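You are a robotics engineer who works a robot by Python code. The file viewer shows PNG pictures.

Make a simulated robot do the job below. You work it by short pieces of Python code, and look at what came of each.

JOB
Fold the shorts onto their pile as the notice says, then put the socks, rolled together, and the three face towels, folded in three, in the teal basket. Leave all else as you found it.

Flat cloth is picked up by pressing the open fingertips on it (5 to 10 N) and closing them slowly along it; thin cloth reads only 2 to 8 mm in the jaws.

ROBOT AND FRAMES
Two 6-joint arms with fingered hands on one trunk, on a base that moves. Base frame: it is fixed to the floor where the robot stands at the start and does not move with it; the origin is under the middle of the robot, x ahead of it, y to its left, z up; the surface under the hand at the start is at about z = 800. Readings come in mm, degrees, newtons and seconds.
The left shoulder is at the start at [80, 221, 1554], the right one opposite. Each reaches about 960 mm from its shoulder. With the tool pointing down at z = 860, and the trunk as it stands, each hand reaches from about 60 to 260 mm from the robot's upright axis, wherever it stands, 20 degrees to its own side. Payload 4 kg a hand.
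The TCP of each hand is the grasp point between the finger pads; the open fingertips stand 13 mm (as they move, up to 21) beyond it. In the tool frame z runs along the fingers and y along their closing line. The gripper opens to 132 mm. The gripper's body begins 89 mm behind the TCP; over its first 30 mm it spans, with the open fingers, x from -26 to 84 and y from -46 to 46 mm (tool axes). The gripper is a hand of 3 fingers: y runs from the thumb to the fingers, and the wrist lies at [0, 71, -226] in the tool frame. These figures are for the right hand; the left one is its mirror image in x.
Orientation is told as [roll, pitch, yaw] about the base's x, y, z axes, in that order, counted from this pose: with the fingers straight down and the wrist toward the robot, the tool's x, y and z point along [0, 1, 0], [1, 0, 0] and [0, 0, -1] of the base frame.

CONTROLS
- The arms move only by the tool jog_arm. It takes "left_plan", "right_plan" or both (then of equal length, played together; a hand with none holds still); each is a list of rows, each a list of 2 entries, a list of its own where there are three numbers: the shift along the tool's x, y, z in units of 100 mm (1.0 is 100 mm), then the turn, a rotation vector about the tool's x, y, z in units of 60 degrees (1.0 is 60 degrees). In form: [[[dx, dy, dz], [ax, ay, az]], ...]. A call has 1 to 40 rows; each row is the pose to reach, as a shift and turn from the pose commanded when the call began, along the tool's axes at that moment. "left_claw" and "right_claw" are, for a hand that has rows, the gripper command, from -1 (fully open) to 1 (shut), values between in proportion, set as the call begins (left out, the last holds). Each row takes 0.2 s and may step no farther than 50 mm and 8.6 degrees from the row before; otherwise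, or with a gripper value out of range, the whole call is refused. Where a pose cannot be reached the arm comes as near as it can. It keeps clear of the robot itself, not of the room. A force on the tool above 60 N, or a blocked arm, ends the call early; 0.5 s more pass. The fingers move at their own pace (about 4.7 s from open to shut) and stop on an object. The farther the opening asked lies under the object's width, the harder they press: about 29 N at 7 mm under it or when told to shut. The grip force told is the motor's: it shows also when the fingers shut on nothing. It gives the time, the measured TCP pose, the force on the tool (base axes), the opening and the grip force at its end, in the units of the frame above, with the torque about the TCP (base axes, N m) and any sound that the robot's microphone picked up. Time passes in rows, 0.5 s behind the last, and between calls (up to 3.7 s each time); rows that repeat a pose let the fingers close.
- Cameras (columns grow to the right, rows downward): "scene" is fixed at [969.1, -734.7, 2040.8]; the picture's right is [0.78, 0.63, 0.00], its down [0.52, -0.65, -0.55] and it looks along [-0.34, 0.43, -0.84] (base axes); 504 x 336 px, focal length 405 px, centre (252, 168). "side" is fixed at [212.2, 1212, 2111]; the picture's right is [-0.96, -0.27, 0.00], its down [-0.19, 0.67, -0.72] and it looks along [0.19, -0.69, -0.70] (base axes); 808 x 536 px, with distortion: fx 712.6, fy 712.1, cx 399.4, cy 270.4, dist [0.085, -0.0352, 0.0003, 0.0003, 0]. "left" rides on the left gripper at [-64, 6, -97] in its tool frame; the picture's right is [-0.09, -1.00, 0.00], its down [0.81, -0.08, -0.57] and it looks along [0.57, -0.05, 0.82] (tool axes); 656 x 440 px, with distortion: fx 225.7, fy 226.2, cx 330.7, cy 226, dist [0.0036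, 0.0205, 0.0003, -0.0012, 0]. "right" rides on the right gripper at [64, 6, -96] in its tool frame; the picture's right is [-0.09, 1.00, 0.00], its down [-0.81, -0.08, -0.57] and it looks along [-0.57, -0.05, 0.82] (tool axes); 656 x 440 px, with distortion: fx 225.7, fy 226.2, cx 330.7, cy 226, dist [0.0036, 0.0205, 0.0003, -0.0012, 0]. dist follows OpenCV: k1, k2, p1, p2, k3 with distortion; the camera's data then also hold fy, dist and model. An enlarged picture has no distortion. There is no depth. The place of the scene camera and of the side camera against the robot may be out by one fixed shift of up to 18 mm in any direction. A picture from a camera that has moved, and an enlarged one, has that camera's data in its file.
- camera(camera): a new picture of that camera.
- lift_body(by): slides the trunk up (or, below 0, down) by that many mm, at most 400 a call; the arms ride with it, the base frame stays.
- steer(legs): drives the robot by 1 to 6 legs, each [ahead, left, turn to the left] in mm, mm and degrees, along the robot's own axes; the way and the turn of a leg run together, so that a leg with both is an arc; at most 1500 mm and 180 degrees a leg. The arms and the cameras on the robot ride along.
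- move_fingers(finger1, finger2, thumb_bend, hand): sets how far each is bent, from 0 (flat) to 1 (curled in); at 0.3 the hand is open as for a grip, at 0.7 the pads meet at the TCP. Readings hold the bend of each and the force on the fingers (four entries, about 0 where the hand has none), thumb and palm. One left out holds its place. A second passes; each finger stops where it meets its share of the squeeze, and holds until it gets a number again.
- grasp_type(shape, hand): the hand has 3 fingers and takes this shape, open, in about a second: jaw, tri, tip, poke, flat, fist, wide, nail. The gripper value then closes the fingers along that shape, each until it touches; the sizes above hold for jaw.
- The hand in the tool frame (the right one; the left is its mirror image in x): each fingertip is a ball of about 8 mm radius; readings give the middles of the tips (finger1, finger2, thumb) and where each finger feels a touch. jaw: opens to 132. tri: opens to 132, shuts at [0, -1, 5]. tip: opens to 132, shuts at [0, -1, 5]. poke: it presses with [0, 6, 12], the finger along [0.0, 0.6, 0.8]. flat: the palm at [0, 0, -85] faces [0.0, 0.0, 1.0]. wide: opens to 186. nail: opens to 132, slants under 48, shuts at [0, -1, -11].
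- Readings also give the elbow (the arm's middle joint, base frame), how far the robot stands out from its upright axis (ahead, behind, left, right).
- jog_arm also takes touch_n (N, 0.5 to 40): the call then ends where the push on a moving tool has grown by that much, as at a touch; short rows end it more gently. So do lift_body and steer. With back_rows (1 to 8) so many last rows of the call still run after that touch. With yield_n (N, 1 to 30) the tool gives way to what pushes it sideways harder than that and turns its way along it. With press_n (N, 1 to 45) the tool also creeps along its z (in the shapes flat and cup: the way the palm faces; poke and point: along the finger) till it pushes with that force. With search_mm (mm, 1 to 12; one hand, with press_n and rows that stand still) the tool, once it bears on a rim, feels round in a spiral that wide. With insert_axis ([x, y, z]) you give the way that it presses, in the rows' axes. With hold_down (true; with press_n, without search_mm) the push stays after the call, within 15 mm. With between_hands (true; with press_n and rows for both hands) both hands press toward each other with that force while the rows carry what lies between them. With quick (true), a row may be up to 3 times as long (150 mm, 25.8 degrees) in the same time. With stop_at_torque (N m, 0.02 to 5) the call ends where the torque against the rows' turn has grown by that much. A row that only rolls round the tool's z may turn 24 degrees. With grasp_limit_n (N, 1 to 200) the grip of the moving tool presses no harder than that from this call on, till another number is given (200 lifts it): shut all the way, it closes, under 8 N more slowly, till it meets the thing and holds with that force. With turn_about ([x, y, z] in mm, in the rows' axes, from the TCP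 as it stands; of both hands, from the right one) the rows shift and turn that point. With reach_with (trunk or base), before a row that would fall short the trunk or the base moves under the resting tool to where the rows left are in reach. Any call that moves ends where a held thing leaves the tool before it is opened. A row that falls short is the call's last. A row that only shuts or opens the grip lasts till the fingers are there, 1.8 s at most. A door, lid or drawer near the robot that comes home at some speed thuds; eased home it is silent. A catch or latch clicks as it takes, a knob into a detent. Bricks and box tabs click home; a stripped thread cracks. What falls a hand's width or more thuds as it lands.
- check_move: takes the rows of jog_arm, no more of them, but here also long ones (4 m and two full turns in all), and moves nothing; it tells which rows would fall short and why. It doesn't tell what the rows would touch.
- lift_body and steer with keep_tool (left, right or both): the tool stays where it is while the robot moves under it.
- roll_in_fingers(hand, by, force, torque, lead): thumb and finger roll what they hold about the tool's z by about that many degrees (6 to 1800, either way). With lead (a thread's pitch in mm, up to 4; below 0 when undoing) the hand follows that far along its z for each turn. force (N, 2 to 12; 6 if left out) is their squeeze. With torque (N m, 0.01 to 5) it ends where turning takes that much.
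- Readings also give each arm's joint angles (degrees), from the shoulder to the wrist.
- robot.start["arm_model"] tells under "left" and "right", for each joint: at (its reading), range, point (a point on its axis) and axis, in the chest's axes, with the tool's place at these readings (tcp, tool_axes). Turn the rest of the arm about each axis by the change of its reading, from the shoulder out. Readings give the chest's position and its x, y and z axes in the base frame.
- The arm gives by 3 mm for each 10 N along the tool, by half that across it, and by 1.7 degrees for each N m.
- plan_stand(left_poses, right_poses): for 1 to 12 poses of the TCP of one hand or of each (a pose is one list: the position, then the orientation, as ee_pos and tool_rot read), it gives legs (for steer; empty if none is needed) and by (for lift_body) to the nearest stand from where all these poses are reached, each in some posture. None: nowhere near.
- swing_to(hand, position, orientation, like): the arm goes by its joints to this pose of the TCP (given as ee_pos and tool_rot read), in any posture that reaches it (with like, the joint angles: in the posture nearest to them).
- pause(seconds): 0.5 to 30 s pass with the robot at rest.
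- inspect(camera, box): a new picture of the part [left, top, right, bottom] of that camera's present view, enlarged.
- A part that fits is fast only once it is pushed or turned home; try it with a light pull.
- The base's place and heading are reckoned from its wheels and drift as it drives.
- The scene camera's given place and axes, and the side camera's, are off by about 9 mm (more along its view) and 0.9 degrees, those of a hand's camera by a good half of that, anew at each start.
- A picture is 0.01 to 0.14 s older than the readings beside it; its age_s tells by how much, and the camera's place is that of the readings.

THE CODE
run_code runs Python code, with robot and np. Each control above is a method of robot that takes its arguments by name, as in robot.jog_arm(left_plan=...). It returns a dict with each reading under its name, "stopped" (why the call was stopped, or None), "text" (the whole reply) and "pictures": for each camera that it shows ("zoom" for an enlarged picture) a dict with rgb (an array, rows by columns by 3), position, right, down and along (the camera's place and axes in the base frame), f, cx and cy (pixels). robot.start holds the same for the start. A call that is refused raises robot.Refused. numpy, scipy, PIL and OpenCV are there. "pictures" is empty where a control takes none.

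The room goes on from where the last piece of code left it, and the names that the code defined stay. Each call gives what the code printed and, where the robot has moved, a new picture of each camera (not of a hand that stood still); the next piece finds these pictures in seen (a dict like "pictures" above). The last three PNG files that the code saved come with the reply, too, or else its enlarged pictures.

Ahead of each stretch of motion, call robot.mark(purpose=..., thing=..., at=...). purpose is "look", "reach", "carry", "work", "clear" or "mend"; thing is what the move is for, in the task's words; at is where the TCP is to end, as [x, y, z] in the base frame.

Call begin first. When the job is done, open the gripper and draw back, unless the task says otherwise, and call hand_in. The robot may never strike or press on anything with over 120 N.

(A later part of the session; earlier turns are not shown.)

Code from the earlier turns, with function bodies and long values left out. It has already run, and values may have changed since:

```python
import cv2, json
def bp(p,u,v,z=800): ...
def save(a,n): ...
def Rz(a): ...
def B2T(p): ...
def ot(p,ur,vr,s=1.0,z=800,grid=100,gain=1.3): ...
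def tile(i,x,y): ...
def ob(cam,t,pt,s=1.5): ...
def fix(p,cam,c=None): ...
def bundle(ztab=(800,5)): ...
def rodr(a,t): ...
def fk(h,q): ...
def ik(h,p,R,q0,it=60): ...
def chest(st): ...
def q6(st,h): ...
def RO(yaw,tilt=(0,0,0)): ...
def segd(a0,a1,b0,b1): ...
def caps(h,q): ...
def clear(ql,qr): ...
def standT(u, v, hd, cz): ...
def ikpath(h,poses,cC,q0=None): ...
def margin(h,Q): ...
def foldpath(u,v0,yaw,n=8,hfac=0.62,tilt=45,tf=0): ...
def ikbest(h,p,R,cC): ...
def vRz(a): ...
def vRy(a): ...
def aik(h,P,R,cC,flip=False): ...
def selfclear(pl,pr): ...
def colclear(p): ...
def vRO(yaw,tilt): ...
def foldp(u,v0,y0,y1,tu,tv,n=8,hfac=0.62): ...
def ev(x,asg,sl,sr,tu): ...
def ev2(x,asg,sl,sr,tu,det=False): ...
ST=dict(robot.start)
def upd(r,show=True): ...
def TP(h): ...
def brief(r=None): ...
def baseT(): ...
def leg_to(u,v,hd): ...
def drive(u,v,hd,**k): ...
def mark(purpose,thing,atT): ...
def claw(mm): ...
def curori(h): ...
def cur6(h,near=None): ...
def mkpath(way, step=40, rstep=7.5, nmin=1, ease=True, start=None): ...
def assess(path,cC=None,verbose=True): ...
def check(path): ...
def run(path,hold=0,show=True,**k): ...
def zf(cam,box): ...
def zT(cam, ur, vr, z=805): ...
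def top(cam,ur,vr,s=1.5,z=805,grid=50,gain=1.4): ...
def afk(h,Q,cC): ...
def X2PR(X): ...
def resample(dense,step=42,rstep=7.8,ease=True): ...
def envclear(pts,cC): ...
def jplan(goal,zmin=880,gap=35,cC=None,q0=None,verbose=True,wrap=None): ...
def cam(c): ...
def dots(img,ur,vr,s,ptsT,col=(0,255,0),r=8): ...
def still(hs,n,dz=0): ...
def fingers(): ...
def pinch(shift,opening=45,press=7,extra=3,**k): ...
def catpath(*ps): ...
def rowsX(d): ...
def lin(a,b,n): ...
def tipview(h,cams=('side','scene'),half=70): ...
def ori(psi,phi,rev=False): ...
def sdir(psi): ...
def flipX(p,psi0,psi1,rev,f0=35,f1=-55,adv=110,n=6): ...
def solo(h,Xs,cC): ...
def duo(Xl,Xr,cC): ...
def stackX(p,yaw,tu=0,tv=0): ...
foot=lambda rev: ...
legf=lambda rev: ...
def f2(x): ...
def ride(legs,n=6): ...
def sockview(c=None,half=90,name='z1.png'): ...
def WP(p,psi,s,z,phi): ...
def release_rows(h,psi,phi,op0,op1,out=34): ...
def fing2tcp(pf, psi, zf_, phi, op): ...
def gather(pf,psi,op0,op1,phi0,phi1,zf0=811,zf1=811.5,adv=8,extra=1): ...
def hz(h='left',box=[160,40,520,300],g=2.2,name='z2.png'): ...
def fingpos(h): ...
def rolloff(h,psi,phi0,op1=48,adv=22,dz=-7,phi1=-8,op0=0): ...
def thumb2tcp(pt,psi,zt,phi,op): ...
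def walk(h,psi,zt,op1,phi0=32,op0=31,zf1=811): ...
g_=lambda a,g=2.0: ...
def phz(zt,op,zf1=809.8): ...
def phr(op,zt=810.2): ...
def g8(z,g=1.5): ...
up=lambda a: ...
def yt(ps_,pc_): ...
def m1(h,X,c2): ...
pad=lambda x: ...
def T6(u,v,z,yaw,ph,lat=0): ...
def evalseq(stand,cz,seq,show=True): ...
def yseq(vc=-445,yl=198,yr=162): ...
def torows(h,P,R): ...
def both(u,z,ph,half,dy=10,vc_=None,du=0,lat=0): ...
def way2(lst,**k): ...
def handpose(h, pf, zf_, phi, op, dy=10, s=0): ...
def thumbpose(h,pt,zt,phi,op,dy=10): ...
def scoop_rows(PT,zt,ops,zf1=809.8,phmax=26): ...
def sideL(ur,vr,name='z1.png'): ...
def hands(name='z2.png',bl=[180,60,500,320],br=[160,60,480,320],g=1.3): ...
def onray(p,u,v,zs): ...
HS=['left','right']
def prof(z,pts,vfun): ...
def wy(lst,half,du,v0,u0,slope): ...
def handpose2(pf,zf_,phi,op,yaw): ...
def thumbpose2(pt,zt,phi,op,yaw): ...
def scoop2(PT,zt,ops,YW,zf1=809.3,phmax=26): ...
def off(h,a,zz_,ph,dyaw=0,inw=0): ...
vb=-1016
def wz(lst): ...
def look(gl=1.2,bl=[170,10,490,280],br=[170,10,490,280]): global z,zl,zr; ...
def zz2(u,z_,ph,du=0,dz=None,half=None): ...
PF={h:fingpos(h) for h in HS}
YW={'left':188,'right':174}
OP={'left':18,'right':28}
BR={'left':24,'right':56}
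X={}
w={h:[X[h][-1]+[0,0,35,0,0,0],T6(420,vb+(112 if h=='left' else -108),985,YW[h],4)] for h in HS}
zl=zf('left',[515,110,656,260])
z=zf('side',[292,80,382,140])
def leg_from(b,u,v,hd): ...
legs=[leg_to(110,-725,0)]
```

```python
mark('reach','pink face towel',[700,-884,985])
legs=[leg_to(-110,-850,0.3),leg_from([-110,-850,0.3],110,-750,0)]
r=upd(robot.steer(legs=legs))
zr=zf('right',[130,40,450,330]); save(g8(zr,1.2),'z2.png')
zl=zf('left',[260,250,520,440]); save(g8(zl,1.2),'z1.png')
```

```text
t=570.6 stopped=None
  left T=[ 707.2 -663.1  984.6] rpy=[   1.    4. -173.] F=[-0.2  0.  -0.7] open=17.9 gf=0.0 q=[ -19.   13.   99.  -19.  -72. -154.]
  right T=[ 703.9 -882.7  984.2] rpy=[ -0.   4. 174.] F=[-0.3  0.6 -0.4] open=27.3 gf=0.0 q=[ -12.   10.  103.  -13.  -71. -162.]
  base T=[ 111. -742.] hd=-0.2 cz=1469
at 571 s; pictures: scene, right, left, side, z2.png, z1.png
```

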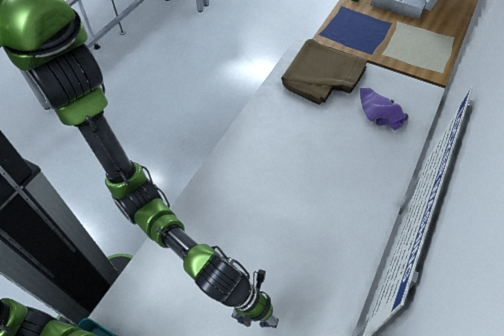

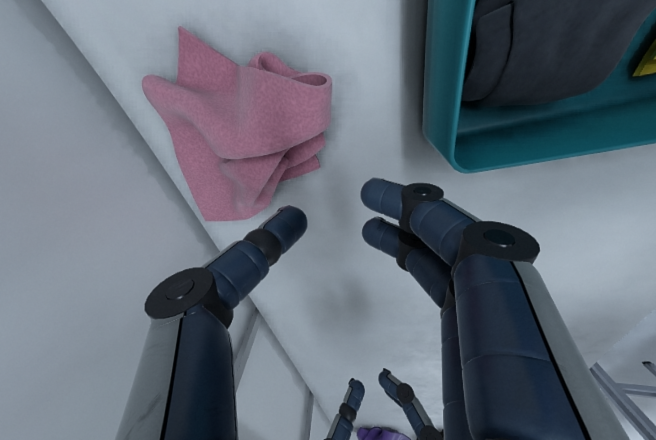

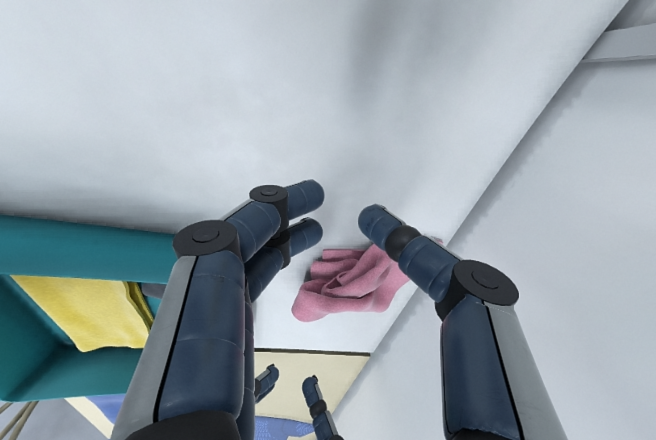

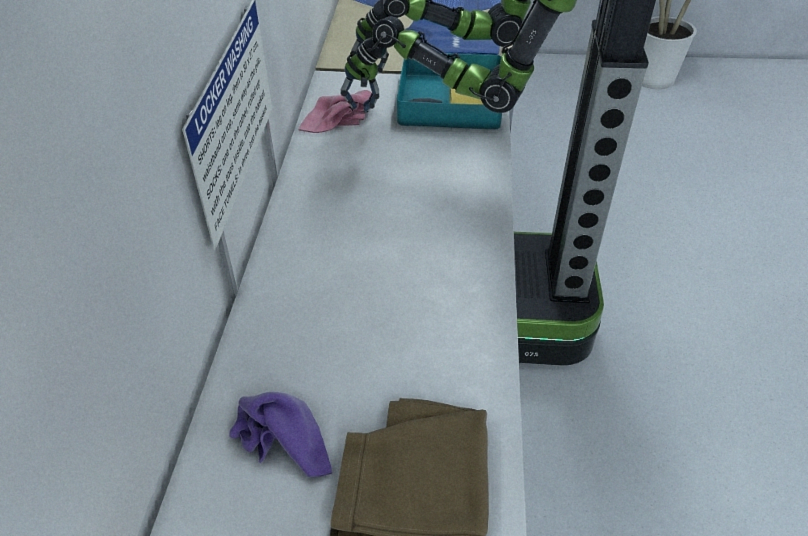

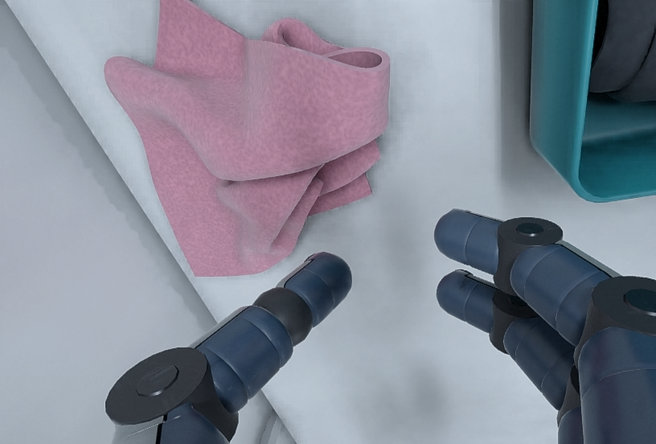

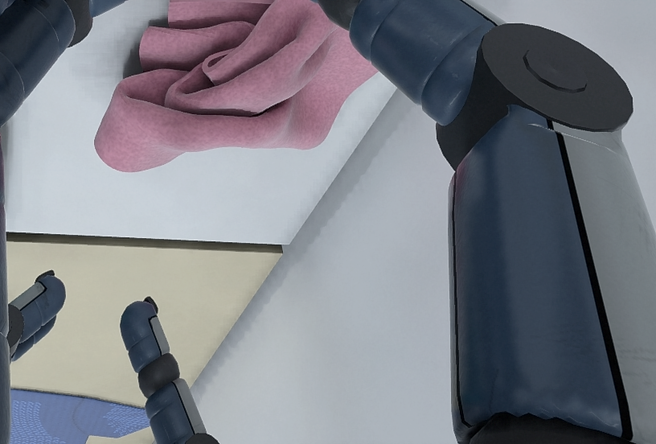

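```python
zr=zf('right',[130,15,345,230]); save(cv2.resize(g8(zr,1.1),None,fx=1.5,fy=1.5,interpolation=cv2.INTER_CUBIC),'z2.png')
zl=zf('left',[285,235,425,328]); save(cv2.resize(g8(zl,1.1),None,fx=1.5,fy=1.5,interpolation=cv2.INTER_CUBIC),'z1.png')
save(ot(zr,(680,960),(-1120,-760),2.4,812,50,1.2),'z3.png')
```

```text
at 571 s; pictures: z2.png, z1.png, z3.png
```

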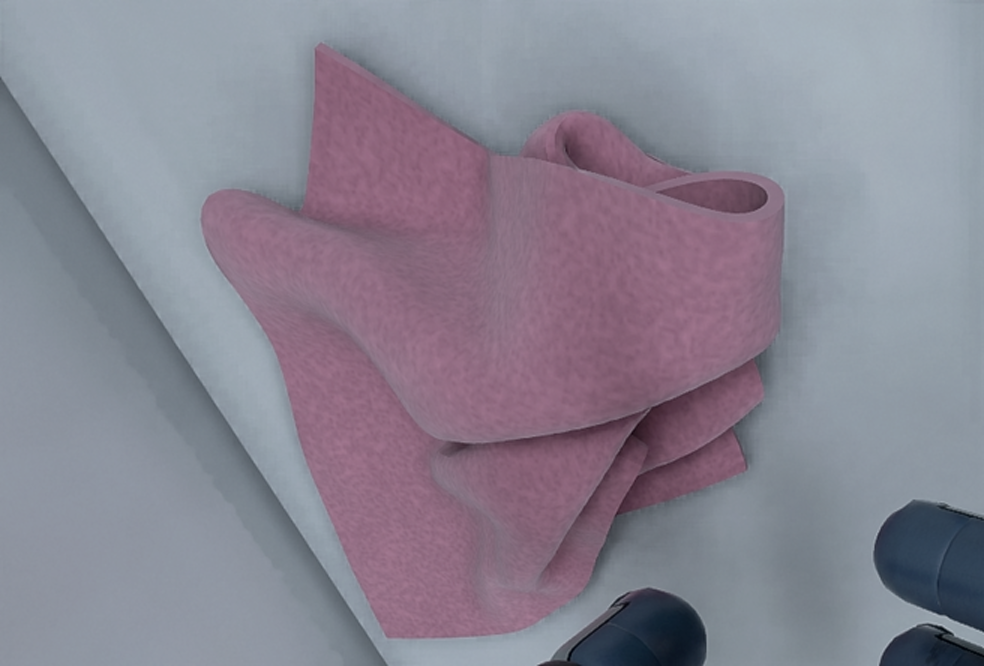

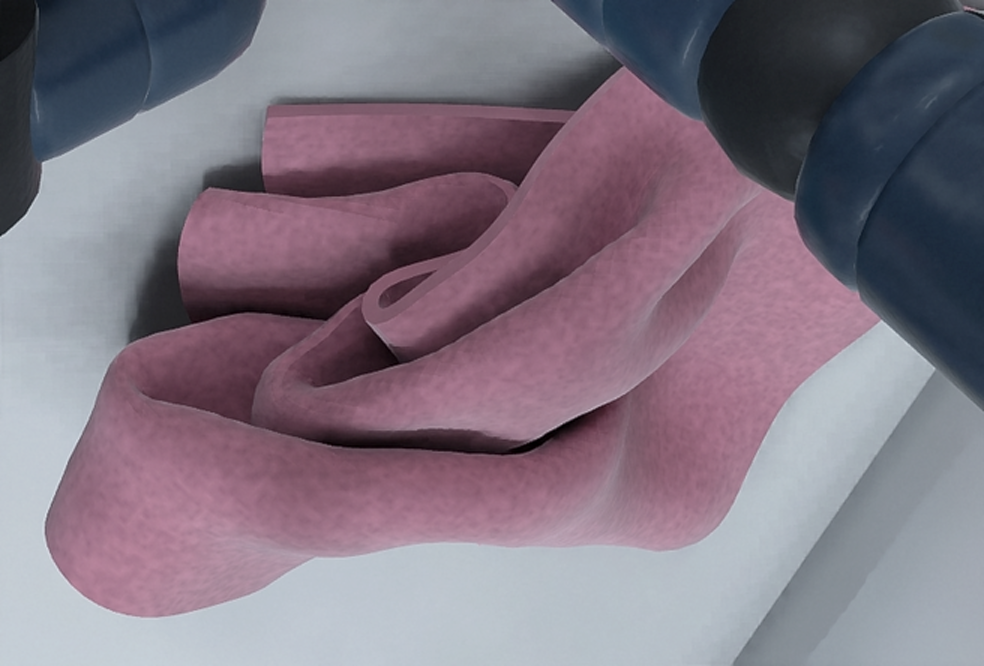

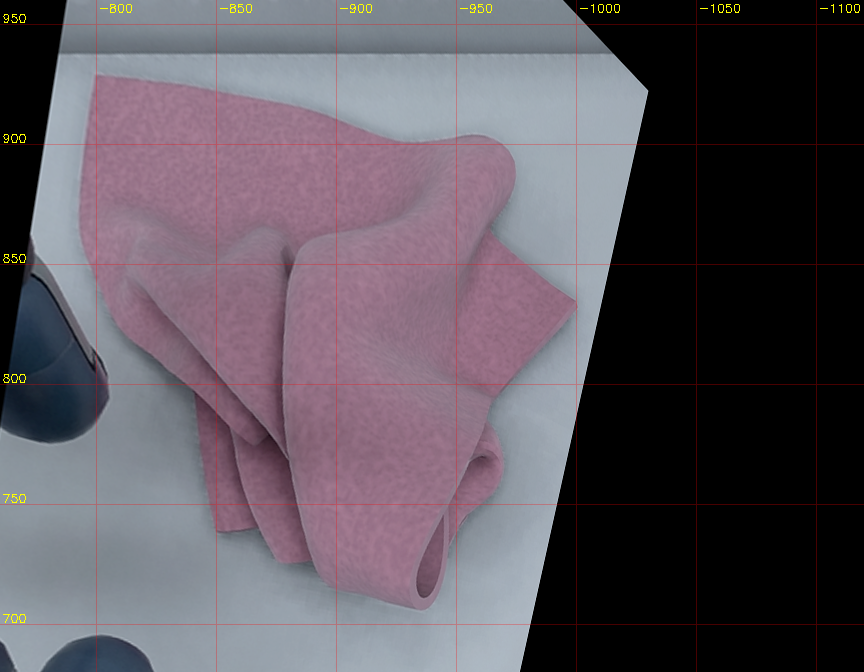

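```python
for nm,x,y,q in [('A',387,637,806),('D',318,45,808),('D short',303,210,806),('D long',485,150,815),('A far',300,440,806),('A left',530,628,806)]:
    print(nm,B2T(bp(zr,x/1.5,y/1.5,q)).round(0))
XA=T6(896,-822,816,186,2); XD=T6(826,-970,816,178,2)
for st,cz in [((140,-760,-8),1300),((140,-760,-8),1340),((140,-750,-12),1320),((111,-742,-12),1300),((140,-742,-15),1340)]:
    print(st,cz); evalseq(st,cz,[('pinch',XA,XD),('hover',T6(880,-815,880,186,8),T6(815,-975,880,178,8))])
    b=np.array(st); print([(np.array(st[:2])+(Rz(np.radians(st[2]))@[x,y,0])[:2]).round(0) for x,y in [(255,-255),(150,-262),(290,0)]])
```

```text
A [ 934. -797.  806.]
D [  835. -1001.   808.]
D short [ 867. -964.  806.]
D long [ 794. -966.  815.]
A far [ 917. -893.  806.]
A left [ 860. -790.  806.]
(140, -760, -8) 1300
pinch    L  18(J3) R  -3(J6) gap  35 col 204 env  -2 [ -18.   44.   49.  -25.  -58. -141.] [ -10.   30.   74.   -3.  -62. -175.]
hover    L  27(J6) R  -4(J6) gap  44 col 194 env  14 [ -19.   37.   71.  -26.  -67. -145.] [ -10.   26.   89.   -3.  -67. -176.]
[array([  357., -1048.]), array([  252., -1040.]), array([ 427., -800.])]
(140, -760, -8) 1340
pinch    L  10(J3) R  -3(J6) gap  35 col 202 env  -2 [ -18.   45.   40.  -27.  -51. -137.] [ -10.   29.   68.   -3.  -55. -175.]
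hover    L  30(J6) R  -4(J6) gap  44 col 189 env  48 [ -19.   36.   66.  -27.  -61. -142.] [ -10.   24.   85.   -3.  -61. -176.]
[array([  357., -1048.]), array([  252., -1040.]), array([ 427., -800.])]
(140, -750, -12) 1320
pinch    L  20(J3) R  -4(J6) gap  35 col 207 env  -2 [ -15.   41.   50.  -25.  -57. -140.] [ -14.   32.   67.   -3.  -57. -176.]
hover    L  28(J6) R  -5(J6) gap  44 col 196 env  40 [ -16.   34.   72.  -26.  -66. -144.] [ -13.   28.   83.   -2.  -63. -177.]
[array([  336., -1052.]), array([  232., -1037.]), array([ 424., -810.])]
(111, -742, -12) 1300
pinch    L  10(J3) R  -5(J6) gap  35 col 224 env  -2 [ -14.   49.   40.  -26.  -54. -139.] [ -13.   38.   60.   -2.  -56. -177.]
hover    L  28(J6) R  -6(J6) gap  44 col 212 env  41 [ -15.   40.   65.  -26.  -64. -144.] [ -12.   33.   77.   -2.  -62. -178.]
[array([  307., -1044.]), array([  203., -1029.]), array([ 395., -802.])]
(140, -742, -15) 1340
pinch    L  20(J3) R  -4(J6) gap  35 col 211 env  -2 [ -12.   40.   50.  -26.  -56. -138.] [ -16.   34.   59.   -2.  -52. -176.]
hover    L  30(J6) R  -5(J6) gap  44 col 197 env  62 [ -13.   32.   72.  -27.  -64. -142.] [ -15.   29.   78.   -2.  -58. -177.]
[array([  320., -1054.]), array([  217., -1034.]), array([ 420., -817.])]
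at 571 s; pictures: none, as the robot has not moved
```

```python
st=(140,-745,-12)
for yl,yr,ll,lr in [(175,162,0,0),(170,162,-2,3),(175,160,-3,4),(180,160,-3,4)]:
    XA=T6(898,-820,816,yl,2,ll); XD=T6(823,-974,816,yr,2,lr)
    evalseq(st,1320,[('%d %d'%(yl,yr),XA,XD)])
```

```text
175 162  L  18(J6) R  16(J6) gap  36 col 207 env  -2 [ -14.   41.   52.  -17.  -53. -154.] [ -15.   32.   66.  -15.  -59. -156.]
170 162  L  11(J6) R  15(J6) gap  59 col 208 env  -2 [ -13.   39.   54.  -11.  -52. -161.] [ -13.   32.   67.  -12.  -59. -157.]
175 160  L  17(J6) R  17(J6) gap  58 col 208 env  -2 [ -13.   40.   54.  -14.  -53. -155.] [ -13.   32.   67.  -12.  -60. -155.]
180 160  L  22(J3) R  17(J6) gap  52 col 208 env  -2 [ -13.   40.   53.  -18.  -54. -148.] [ -13.   32.   67.  -12.  -60. -155.]
at 571 s; pictures: none, as the robot has not moved
```

```python
mark('reach','pink face towel',[860,-897,880])
r=upd(robot.steer(legs=[leg_to(138,-745,-12)]),False)
print(baseT(),TP('left'),TP('right'))
w={'left':[T6(884,-816,1029,177,7,-1.5)],'right':[T6(816,-975,1034,161,6,2)]}
path=mkpath(w,step=35); assess(path); c=check(path)
if 'every row' in c['text']:
    r=run(path,show=False,left_claw=claw(37),right_claw=claw(34))
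    r=upd(robot.lift_body(by=-150))
    zl=zf('left',[200,60,520,330]); zr=zf('right',[170,60,490,330]); save(g8(zl,1.2),'z1.png'); save(g8(zr,1.2),'z2.png')
```

```text
[ 136.2 -747.3  -11.8] [ 737.4 -786.9  985.8] [  689.8 -1001.6   985.2]
rows 5 arm gap 45 at 4; left margins [ 89.  83.  46. 146.  45.  17.] col 158; right margins [ 93.  80.  48. 151.  45.  11.] col 154; 
every row is in reach
left fingertips at the last pose, as now bent (base frame): [[996.0, -639.0, 1020.0], [1000.0, -662.0, 1022.0], [1032.0, -646.0, 1027.0]]
right fingertips at the last pose, as now bent (base frame): [[952.0, -825.0, 1025.0], [956.0, -801.0, 1028.0], [998.0, -820.0, 1032.0]]
t=576.5 stopped=None
  left T=[ 884.  -816.   879.5] rpy=[  1.   7. 177.] F=[-0.5 -0.1 -0.7] open=36.4 gf=0.1 q=[ -15.   34.   73.  -18.  -63. -154.]
  right T=[ 816.4 -974.5  884.8] rpy=[ -4.   5. 161.] F=[-0.7  0.3  0.2] open=33.0 gf=0.0 q=[ -14.   30.   82.  -13.  -69. -157.]
  base T=[ 136. -747.] hd=-11.8 cz=1319
at 577 s; pictures: scene, right, left, side, z1.png, z2.png
```

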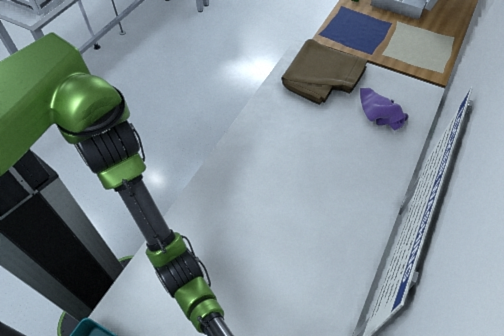

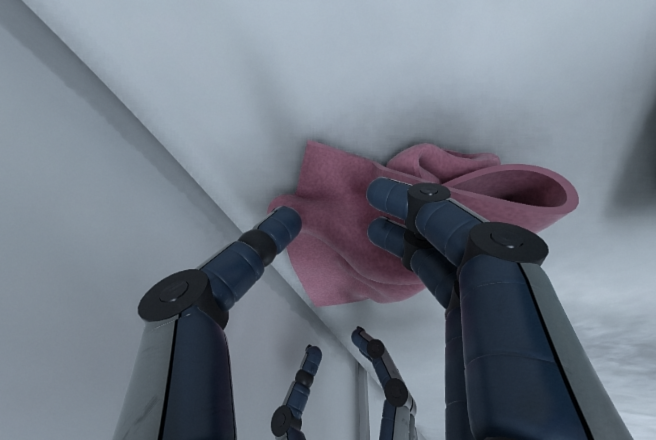

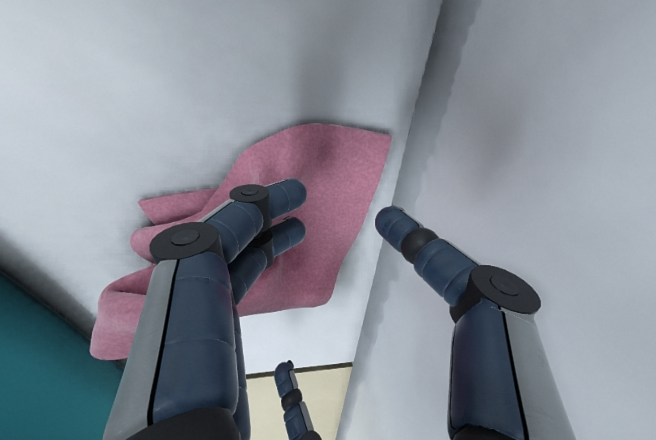

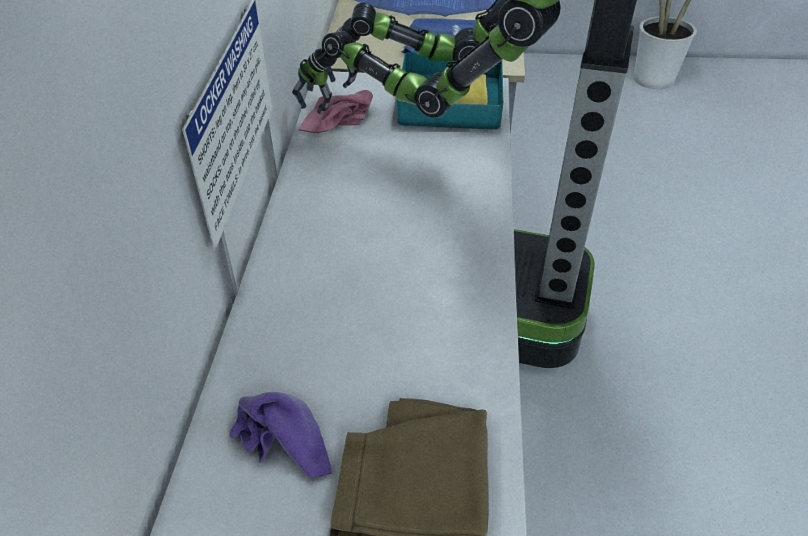

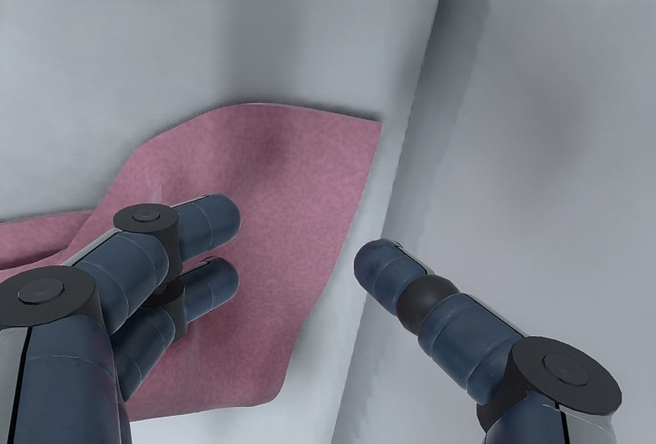

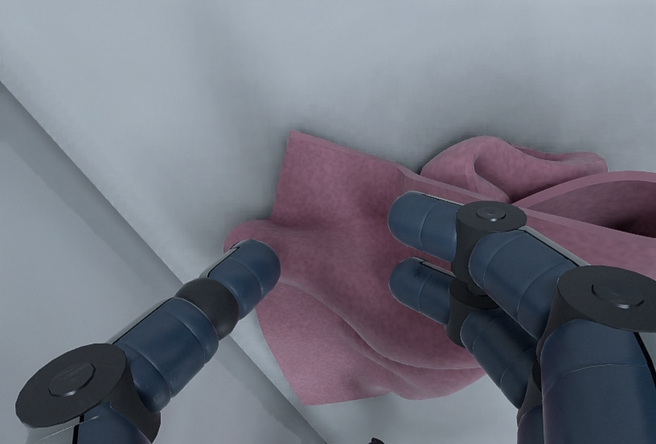

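```python
for nm,p,x,y,q in [('A',zl,381,123,807),('A left',zl,250,104,808),('A far',zl,340,250,807),('table edge',zl,400,150,801),('D',zr,290,131,808),('D short',zr,272,218,807),('D long',zr,403,168,812),('lower loop',zr,422,172,812)]:
    print(nm,B2T(bp(p,x,y,q)).round(0))
save(ot(zr,(740,920),(-1040,-880),4,807,20,1.5),'z2.png')
save(ot(zl,(800,960),(-900,-760),4,807,20,1.3),'z1.png')
```

```text
A [ 930. -792.  807.]
A left [ 872. -785.  808.]
A far [ 920. -859.  807.]
table edge [ 944. -806.  801.]
D [ 833. -999.  808.]
D short [ 864. -962.  807.]
D long [ 792. -965.  812.]
lower loop [ 785. -959.  812.]
at 577 s; pictures: z2.png, z1.png
```

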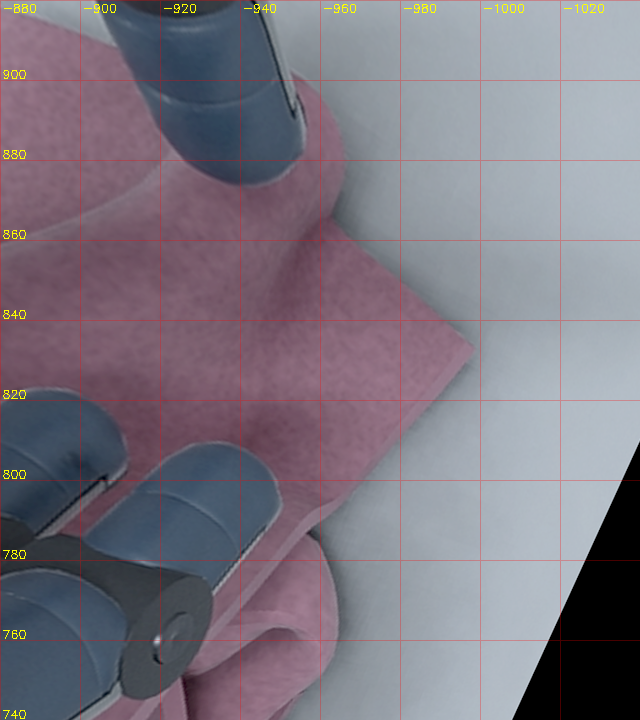

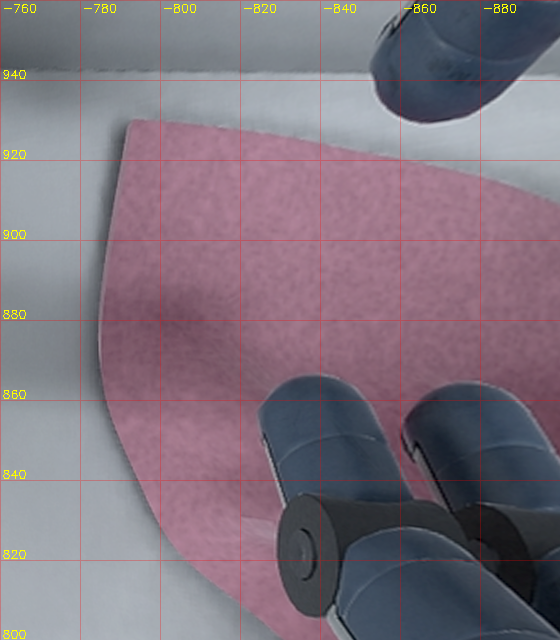

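```python
mark('reach','pink face towel',[859,-892,815])
XA=T6(893,-814,818,176,0,-1); XD=list(thumbpose2((847,-976),814,0,30,165)); XD[4]=1
w={'left':[np.array(XA)+[-2,0,22,0,0,-2],XA],'right':[np.array(XD)+[2,-2,24,0,0,-2],XD]}
path=mkpath(w,step=16); assess(path); c=check(path)
if 'every row' in c['text']:
    r=run(path,show=False,right_claw=claw(30))
    r=upd(robot.jog_arm(**still(HS,4,2),press_n=7)); fingers()
    a,b=hands(name='z1.png',bl=[220,100,480,340],br=[180,100,440,340],g=1.3)
```

```text
rows 5 arm gap 44 at 0; left margins [ 93.  83.  22. 146.  53.  17.] col 218; right margins [ 93.  90.  37. 151.  49.  11.] col 205; 
every row is in reach
left fingertips at the last pose, as now bent (base frame): [[995.0, -636.0, 811.0], [998.0, -659.0, 812.0], [1050.0, -642.0, 813.0]]
right fingertips at the last pose, as now bent (base frame): [[956.0, -821.0, 811.0], [958.0, -797.0, 812.0], [1008.0, -813.0, 813.0]]
t=580.3 stopped=None
  left T=[ 893.7 -814.2  816.5] rpy=[  1.   0. 176.] F=[-1.   0.3  7.3] open=37.2 gf=0.0 q=[ -13.   40.   53.  -15.  -56. -155.]
  right T=[ 824.6 -970.2  814. ] rpy=[ -1.   0. 165.] F=[-0.9  0.6  3.6] open=24.2 gf=3.1 q=[ -14.   33.   66.  -12.  -60. -160.]
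  base T=[ 136. -747.] hd=-11.8 cz=1319
  left joints allow a turn about the tool's z of: [10.0, -50.0] | right joints allow a turn about the tool's z of: [80.0, -10.0]
left tips [[869.0, -800.0, 811.0], [866.0, -824.0, 812.0], [922.0, -816.0, 812.0]] ff [0.0, 0.0, 0.0, 0.1, 0.0, 0.0]
right tips [[808.0, -978.0, 811.0], [813.0, -954.0, 811.0], [839.0, -975.0, 813.0]] ff [0.0, 0.0, 0.0, 0.1, 0.0, 0.0]
at 580 s; pictures: scene, right, left, side, z1.png
```

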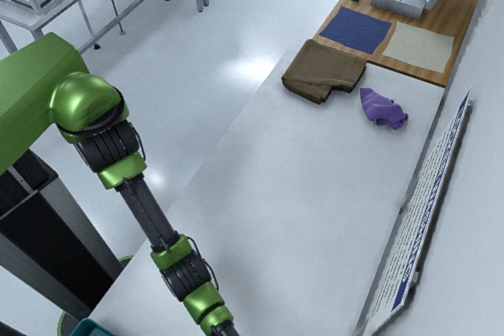

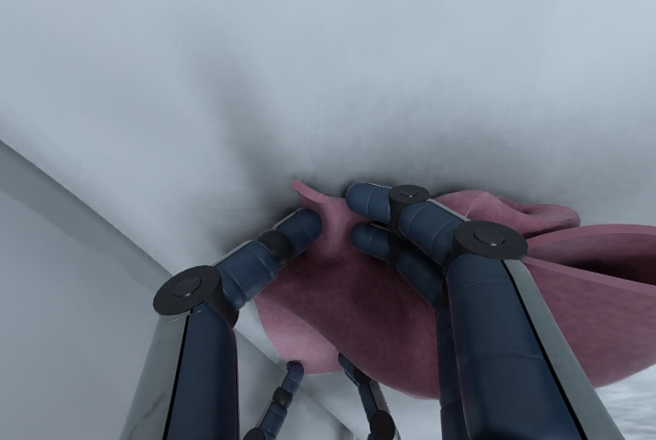

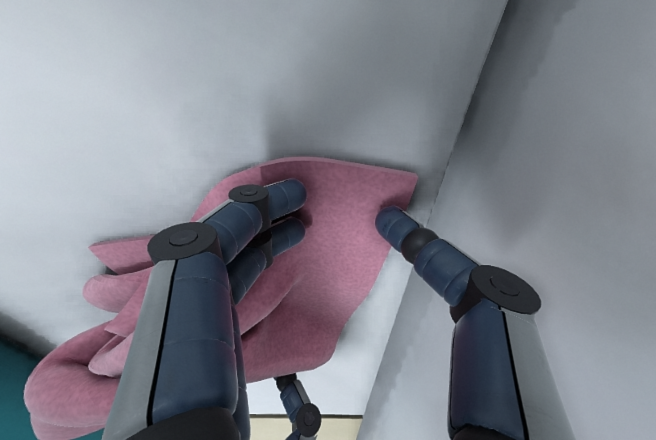

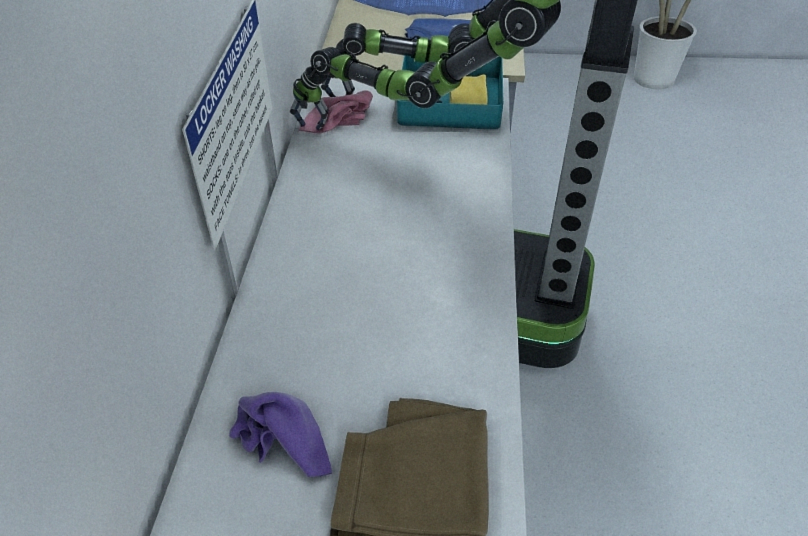

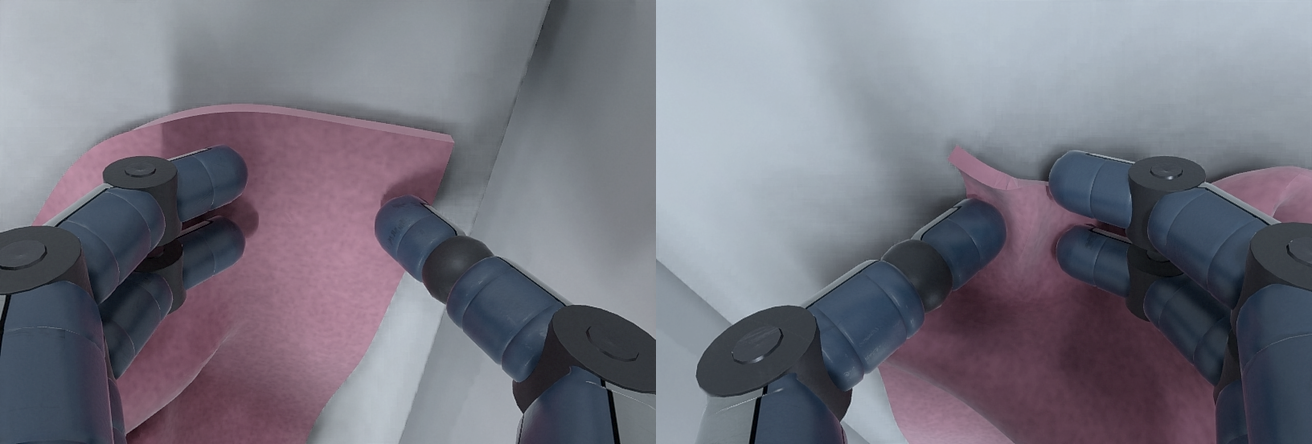

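```python
r=pinch({'left':(0,0),'right':(0,0)},37,press=7)
a,b=hands(name='z1.png',bl=[220,100,480,340],br=[180,100,440,340],g=1.3)
```

```text
t=584.6 stopped=None
  left T=[ 894.1 -814.2  815.5] rpy=[  1.   0. 176.] F=[-0.6 -0.2  7. ] open=1.3 gf=29.0 q=[ -13.   40.   53.  -15.  -56. -155.]
  right T=[ 824.3 -970.2  813.1] rpy=[ -1.   0. 165.] F=[-1.2  1.4  7.4] open=12.2 gf=29.3 q=[ -14.   33.   66.  -12.  -60. -160.]
  base T=[ 136. -747.] hd=-11.8 cz=1319
  left joints allow a turn about the tool's z of: [10.0, -50.0] | right joints allow a turn about the tool's z of: [80.0, -10.0]
left tips [[891.0, -802.0, 812.0], [889.0, -826.0, 812.0], [901.0, -815.0, 812.0]] ff [0.1, 0.0, 0.1, 0.1, 0.0, 0.0]
right tips [[813.0, -980.0, 810.0], [819.0, -957.0, 811.0], [831.0, -972.0, 813.0]] ff [0.1, 0.0, 0.0, 0.0, 0.1, 0.0]
at 585 s; pictures: scene, right, left, side, z1.png
```

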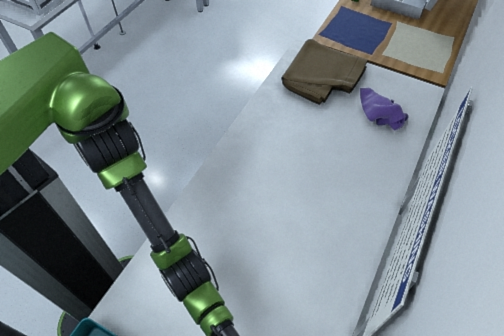

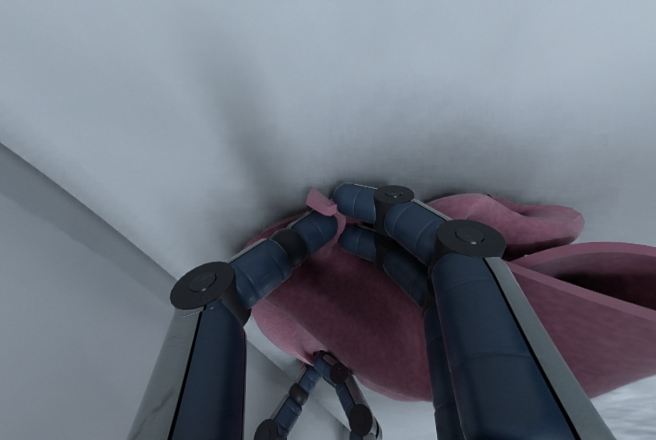

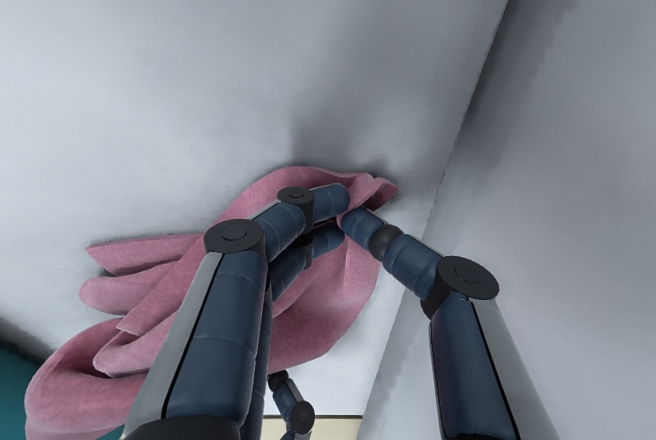

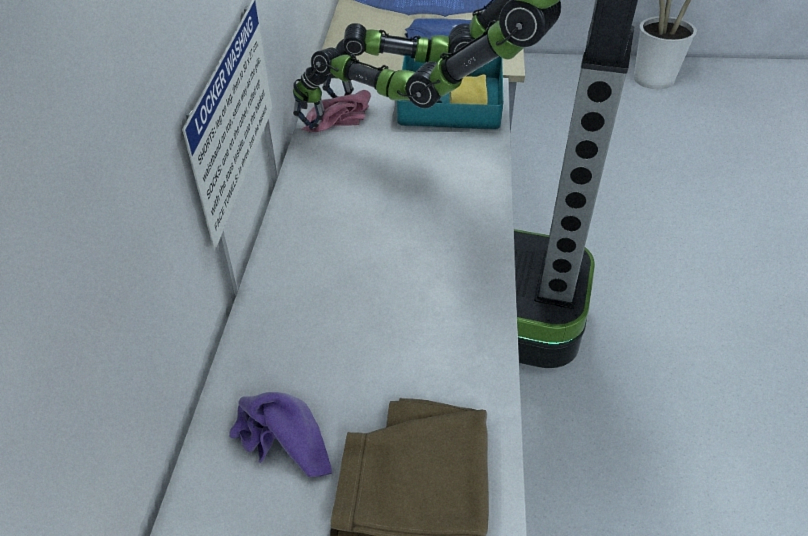

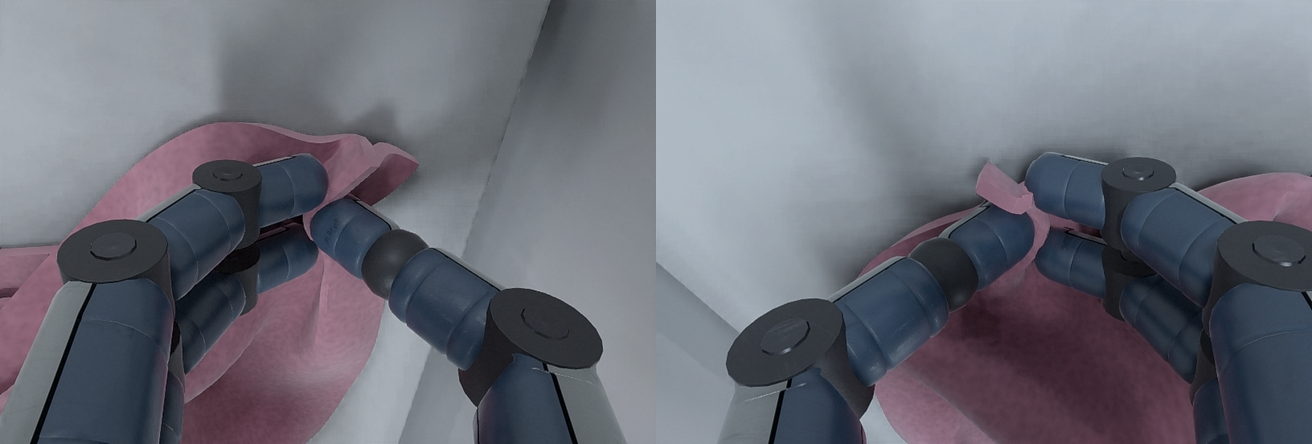

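```python
mark('carry','pink face towel',[730,-870,1300])
n_=np.array([np.cos(np.radians(-12)),np.sin(np.radians(-12))]); t_=np.array([-n_[1],n_[0]]); bb=baseT()[:2]
def rel(a,l,z_,yaw,ph): 
    p=bb+a*n_+l*t_; return T6(p[0],p[1],z_,yaw+baseT()[2],ph)
w={'left':[T6(888,-812,850,176,3),T6(850,-795,925,177,10),rel(640,102,1000,190,16)],'right':[T6(822,-971,850,165,3),T6(795,-975,925,162,10),rel(640,-102,1000,171,16)]}
path=mkpath(w,step=26); D=assess(path); print(min(envclear(D[h][2],chest(ST))[3:].min() for h in HS)); c=check(path)
if 'every row' in c['text']:
    r=run(path,hold=2); fingers()
    a,b=hands(name='z1.png',bl=[160,60,500,400],br=[160,60,500,400],g=1.3)
```

```text
rows 9 arm gap 39 at 1; left margins [ 88.  84.  27. 140.  34.  12.] col 177; right margins [ 92.  88.  35. 148.  34.  11.] col 177; 
19.024753170665008
every row is in reach
left fingertips at the last pose, as now bent (base frame): [[905.0, -619.0, 993.0], [908.0, -643.0, 993.0], [918.0, -629.0, 997.0]]
right fingertips at the last pose, as now bent (base frame): [[893.0, -845.0, 991.0], [897.0, -822.0, 993.0], [909.0, -836.0, 999.0]]
t=587.4 stopped=None
  left T=[ 784.4 -780.   997.1] rpy=[ -0.  15. 178.] F=[-1.1 -0.4 -1.2] open=1.3 gf=29.2 q=[ -19.   23.  111.  -24.  -83. -160.]
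  right T=[ 741.1 -980.5  997. ] rpy=[ -6.  15. 158.] F=[-0.6  0.1 -0.6] open=10.7 gf=28.4 q=[ -15.   21.  114.  -16.  -81. -159.]
  base T=[ 136. -747.] hd=-11.8 cz=1319
  left joints allow a turn about the tool's z of: [10.0, -70.0] | right joints allow a turn about the tool's z of: [70.0, -10.0]
left tips [[782.0, -768.0, 993.0], [781.0, -792.0, 992.0], [792.0, -781.0, 997.0]] ff [0.1, 0.1, 0.1, 0.0, 0.0, 0.1]
right tips [[730.0, -989.0, 991.0], [740.0, -967.0, 992.0], [747.0, -983.0, 998.0]] ff [0.0, 0.0, 0.0, 0.1, 0.0, 0.1]
at 587 s; pictures: scene, right, left, side, z1.png
```

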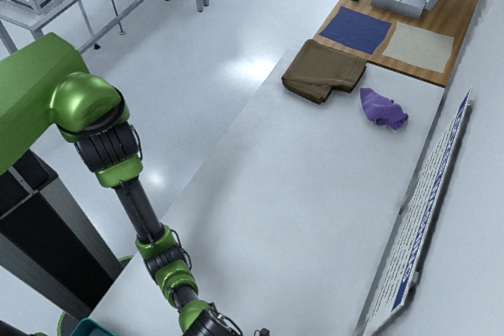

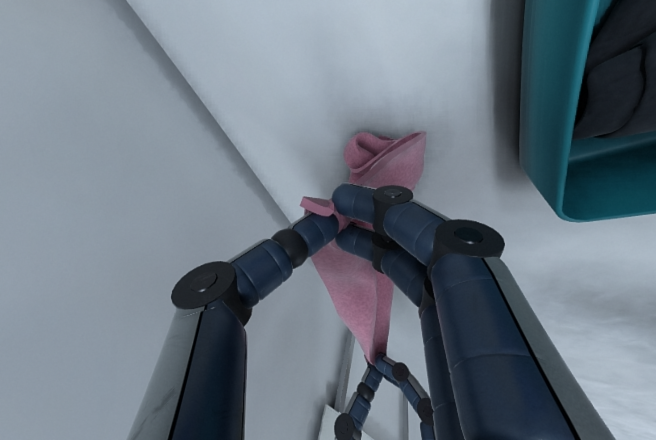

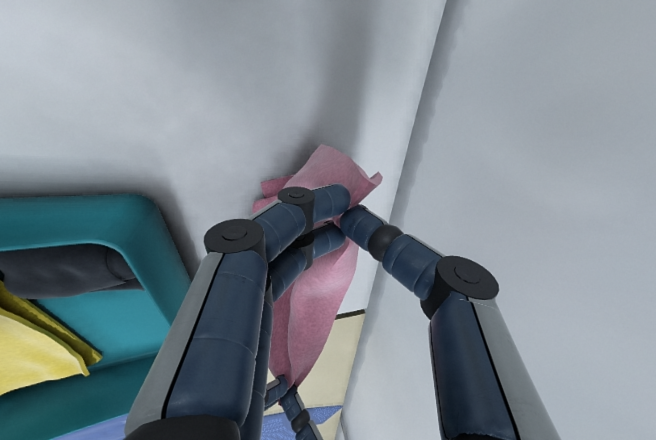

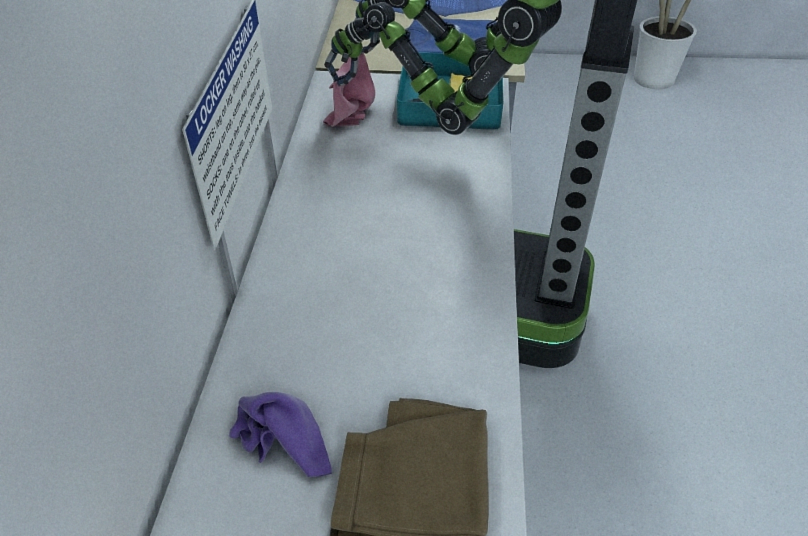

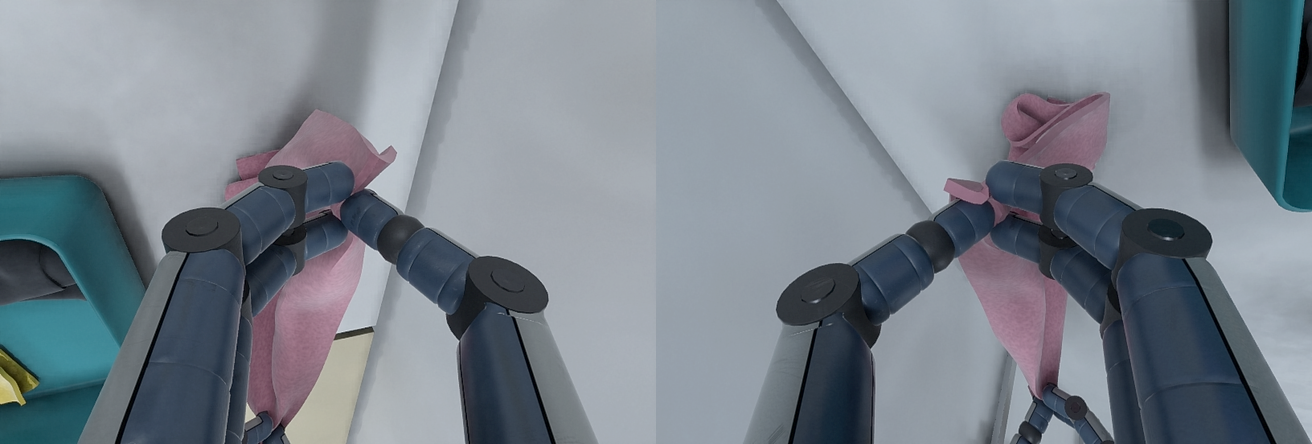

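```python
r=upd(robot.lift_body(by=262),False)
w={'left':[rel(545,107,1300,189,17)],'right':[rel(545,-107,1300,171,17)]}
path=mkpath(w,step=22); D=assess(path); c=check(path)
if 'every row' in c['text']:
    r=run(path,hold=3); fingers()
    zl=zf('left',[160,40,500,400]); zr=zf('right',[160,40,500,400]); save(np.hstack([g8(zl,1.2),g8(zr,1.2)]),'z1.png')
    z=zf('side',[300,0,460,140]); save(g8(z,1.2),'z3.png')
```

```text
rows 5 arm gap 64 at 0; left margins [ 84.  82.  17. 137.  22.   8.] col 152; right margins [ 89.  81.  14. 145.  22.  11.] col 153; 
every row is in reach
left fingertips at the last pose, as now bent (base frame): [[809.0, -611.0, 1297.0], [812.0, -635.0, 1296.0], [822.0, -622.0, 1302.0]]
right fingertips at the last pose, as now bent (base frame): [[798.0, -847.0, 1295.0], [803.0, -823.0, 1298.0], [814.0, -838.0, 1303.0]]
t=593.6 stopped=None
  left T=[ 691.8 -756.2 1301.5] rpy=[ -1.  17. 177.] F=[-0.6 -0.2 -1.3] open=1.0 gf=28.7 q=[ -23.   16.  131.  -27.  -94. -164.]
  right T=[ 647.9 -964.9 1301. ] rpy=[ -6.  15. 158.] F=[-1.2 -0.2 -0.9] open=10.7 gf=29.2 q=[ -18.   15.  133.  -18.  -94. -161.]
  base T=[ 136. -747.] hd=-11.8 cz=1581
  left joints allow a turn about the tool's z of: [10.0, -50.0] | right joints allow a turn about the tool's z of: [50.0, -10.0]
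left tips [[689.0, -744.0, 1297.0], [688.0, -768.0, 1296.0], [699.0, -757.0, 1302.0]] ff [0.0, 0.0, 0.1, 0.1, 0.0, 0.1]
right tips [[637.0, -973.0, 1295.0], [646.0, -952.0, 1296.0], [654.0, -967.0, 1303.0]] ff [0.1, 0.1, 0.0, 0.0, 0.0, 0.0]
at 595 s; pictures: scene, right, left, side, z1.png, z3.png
```

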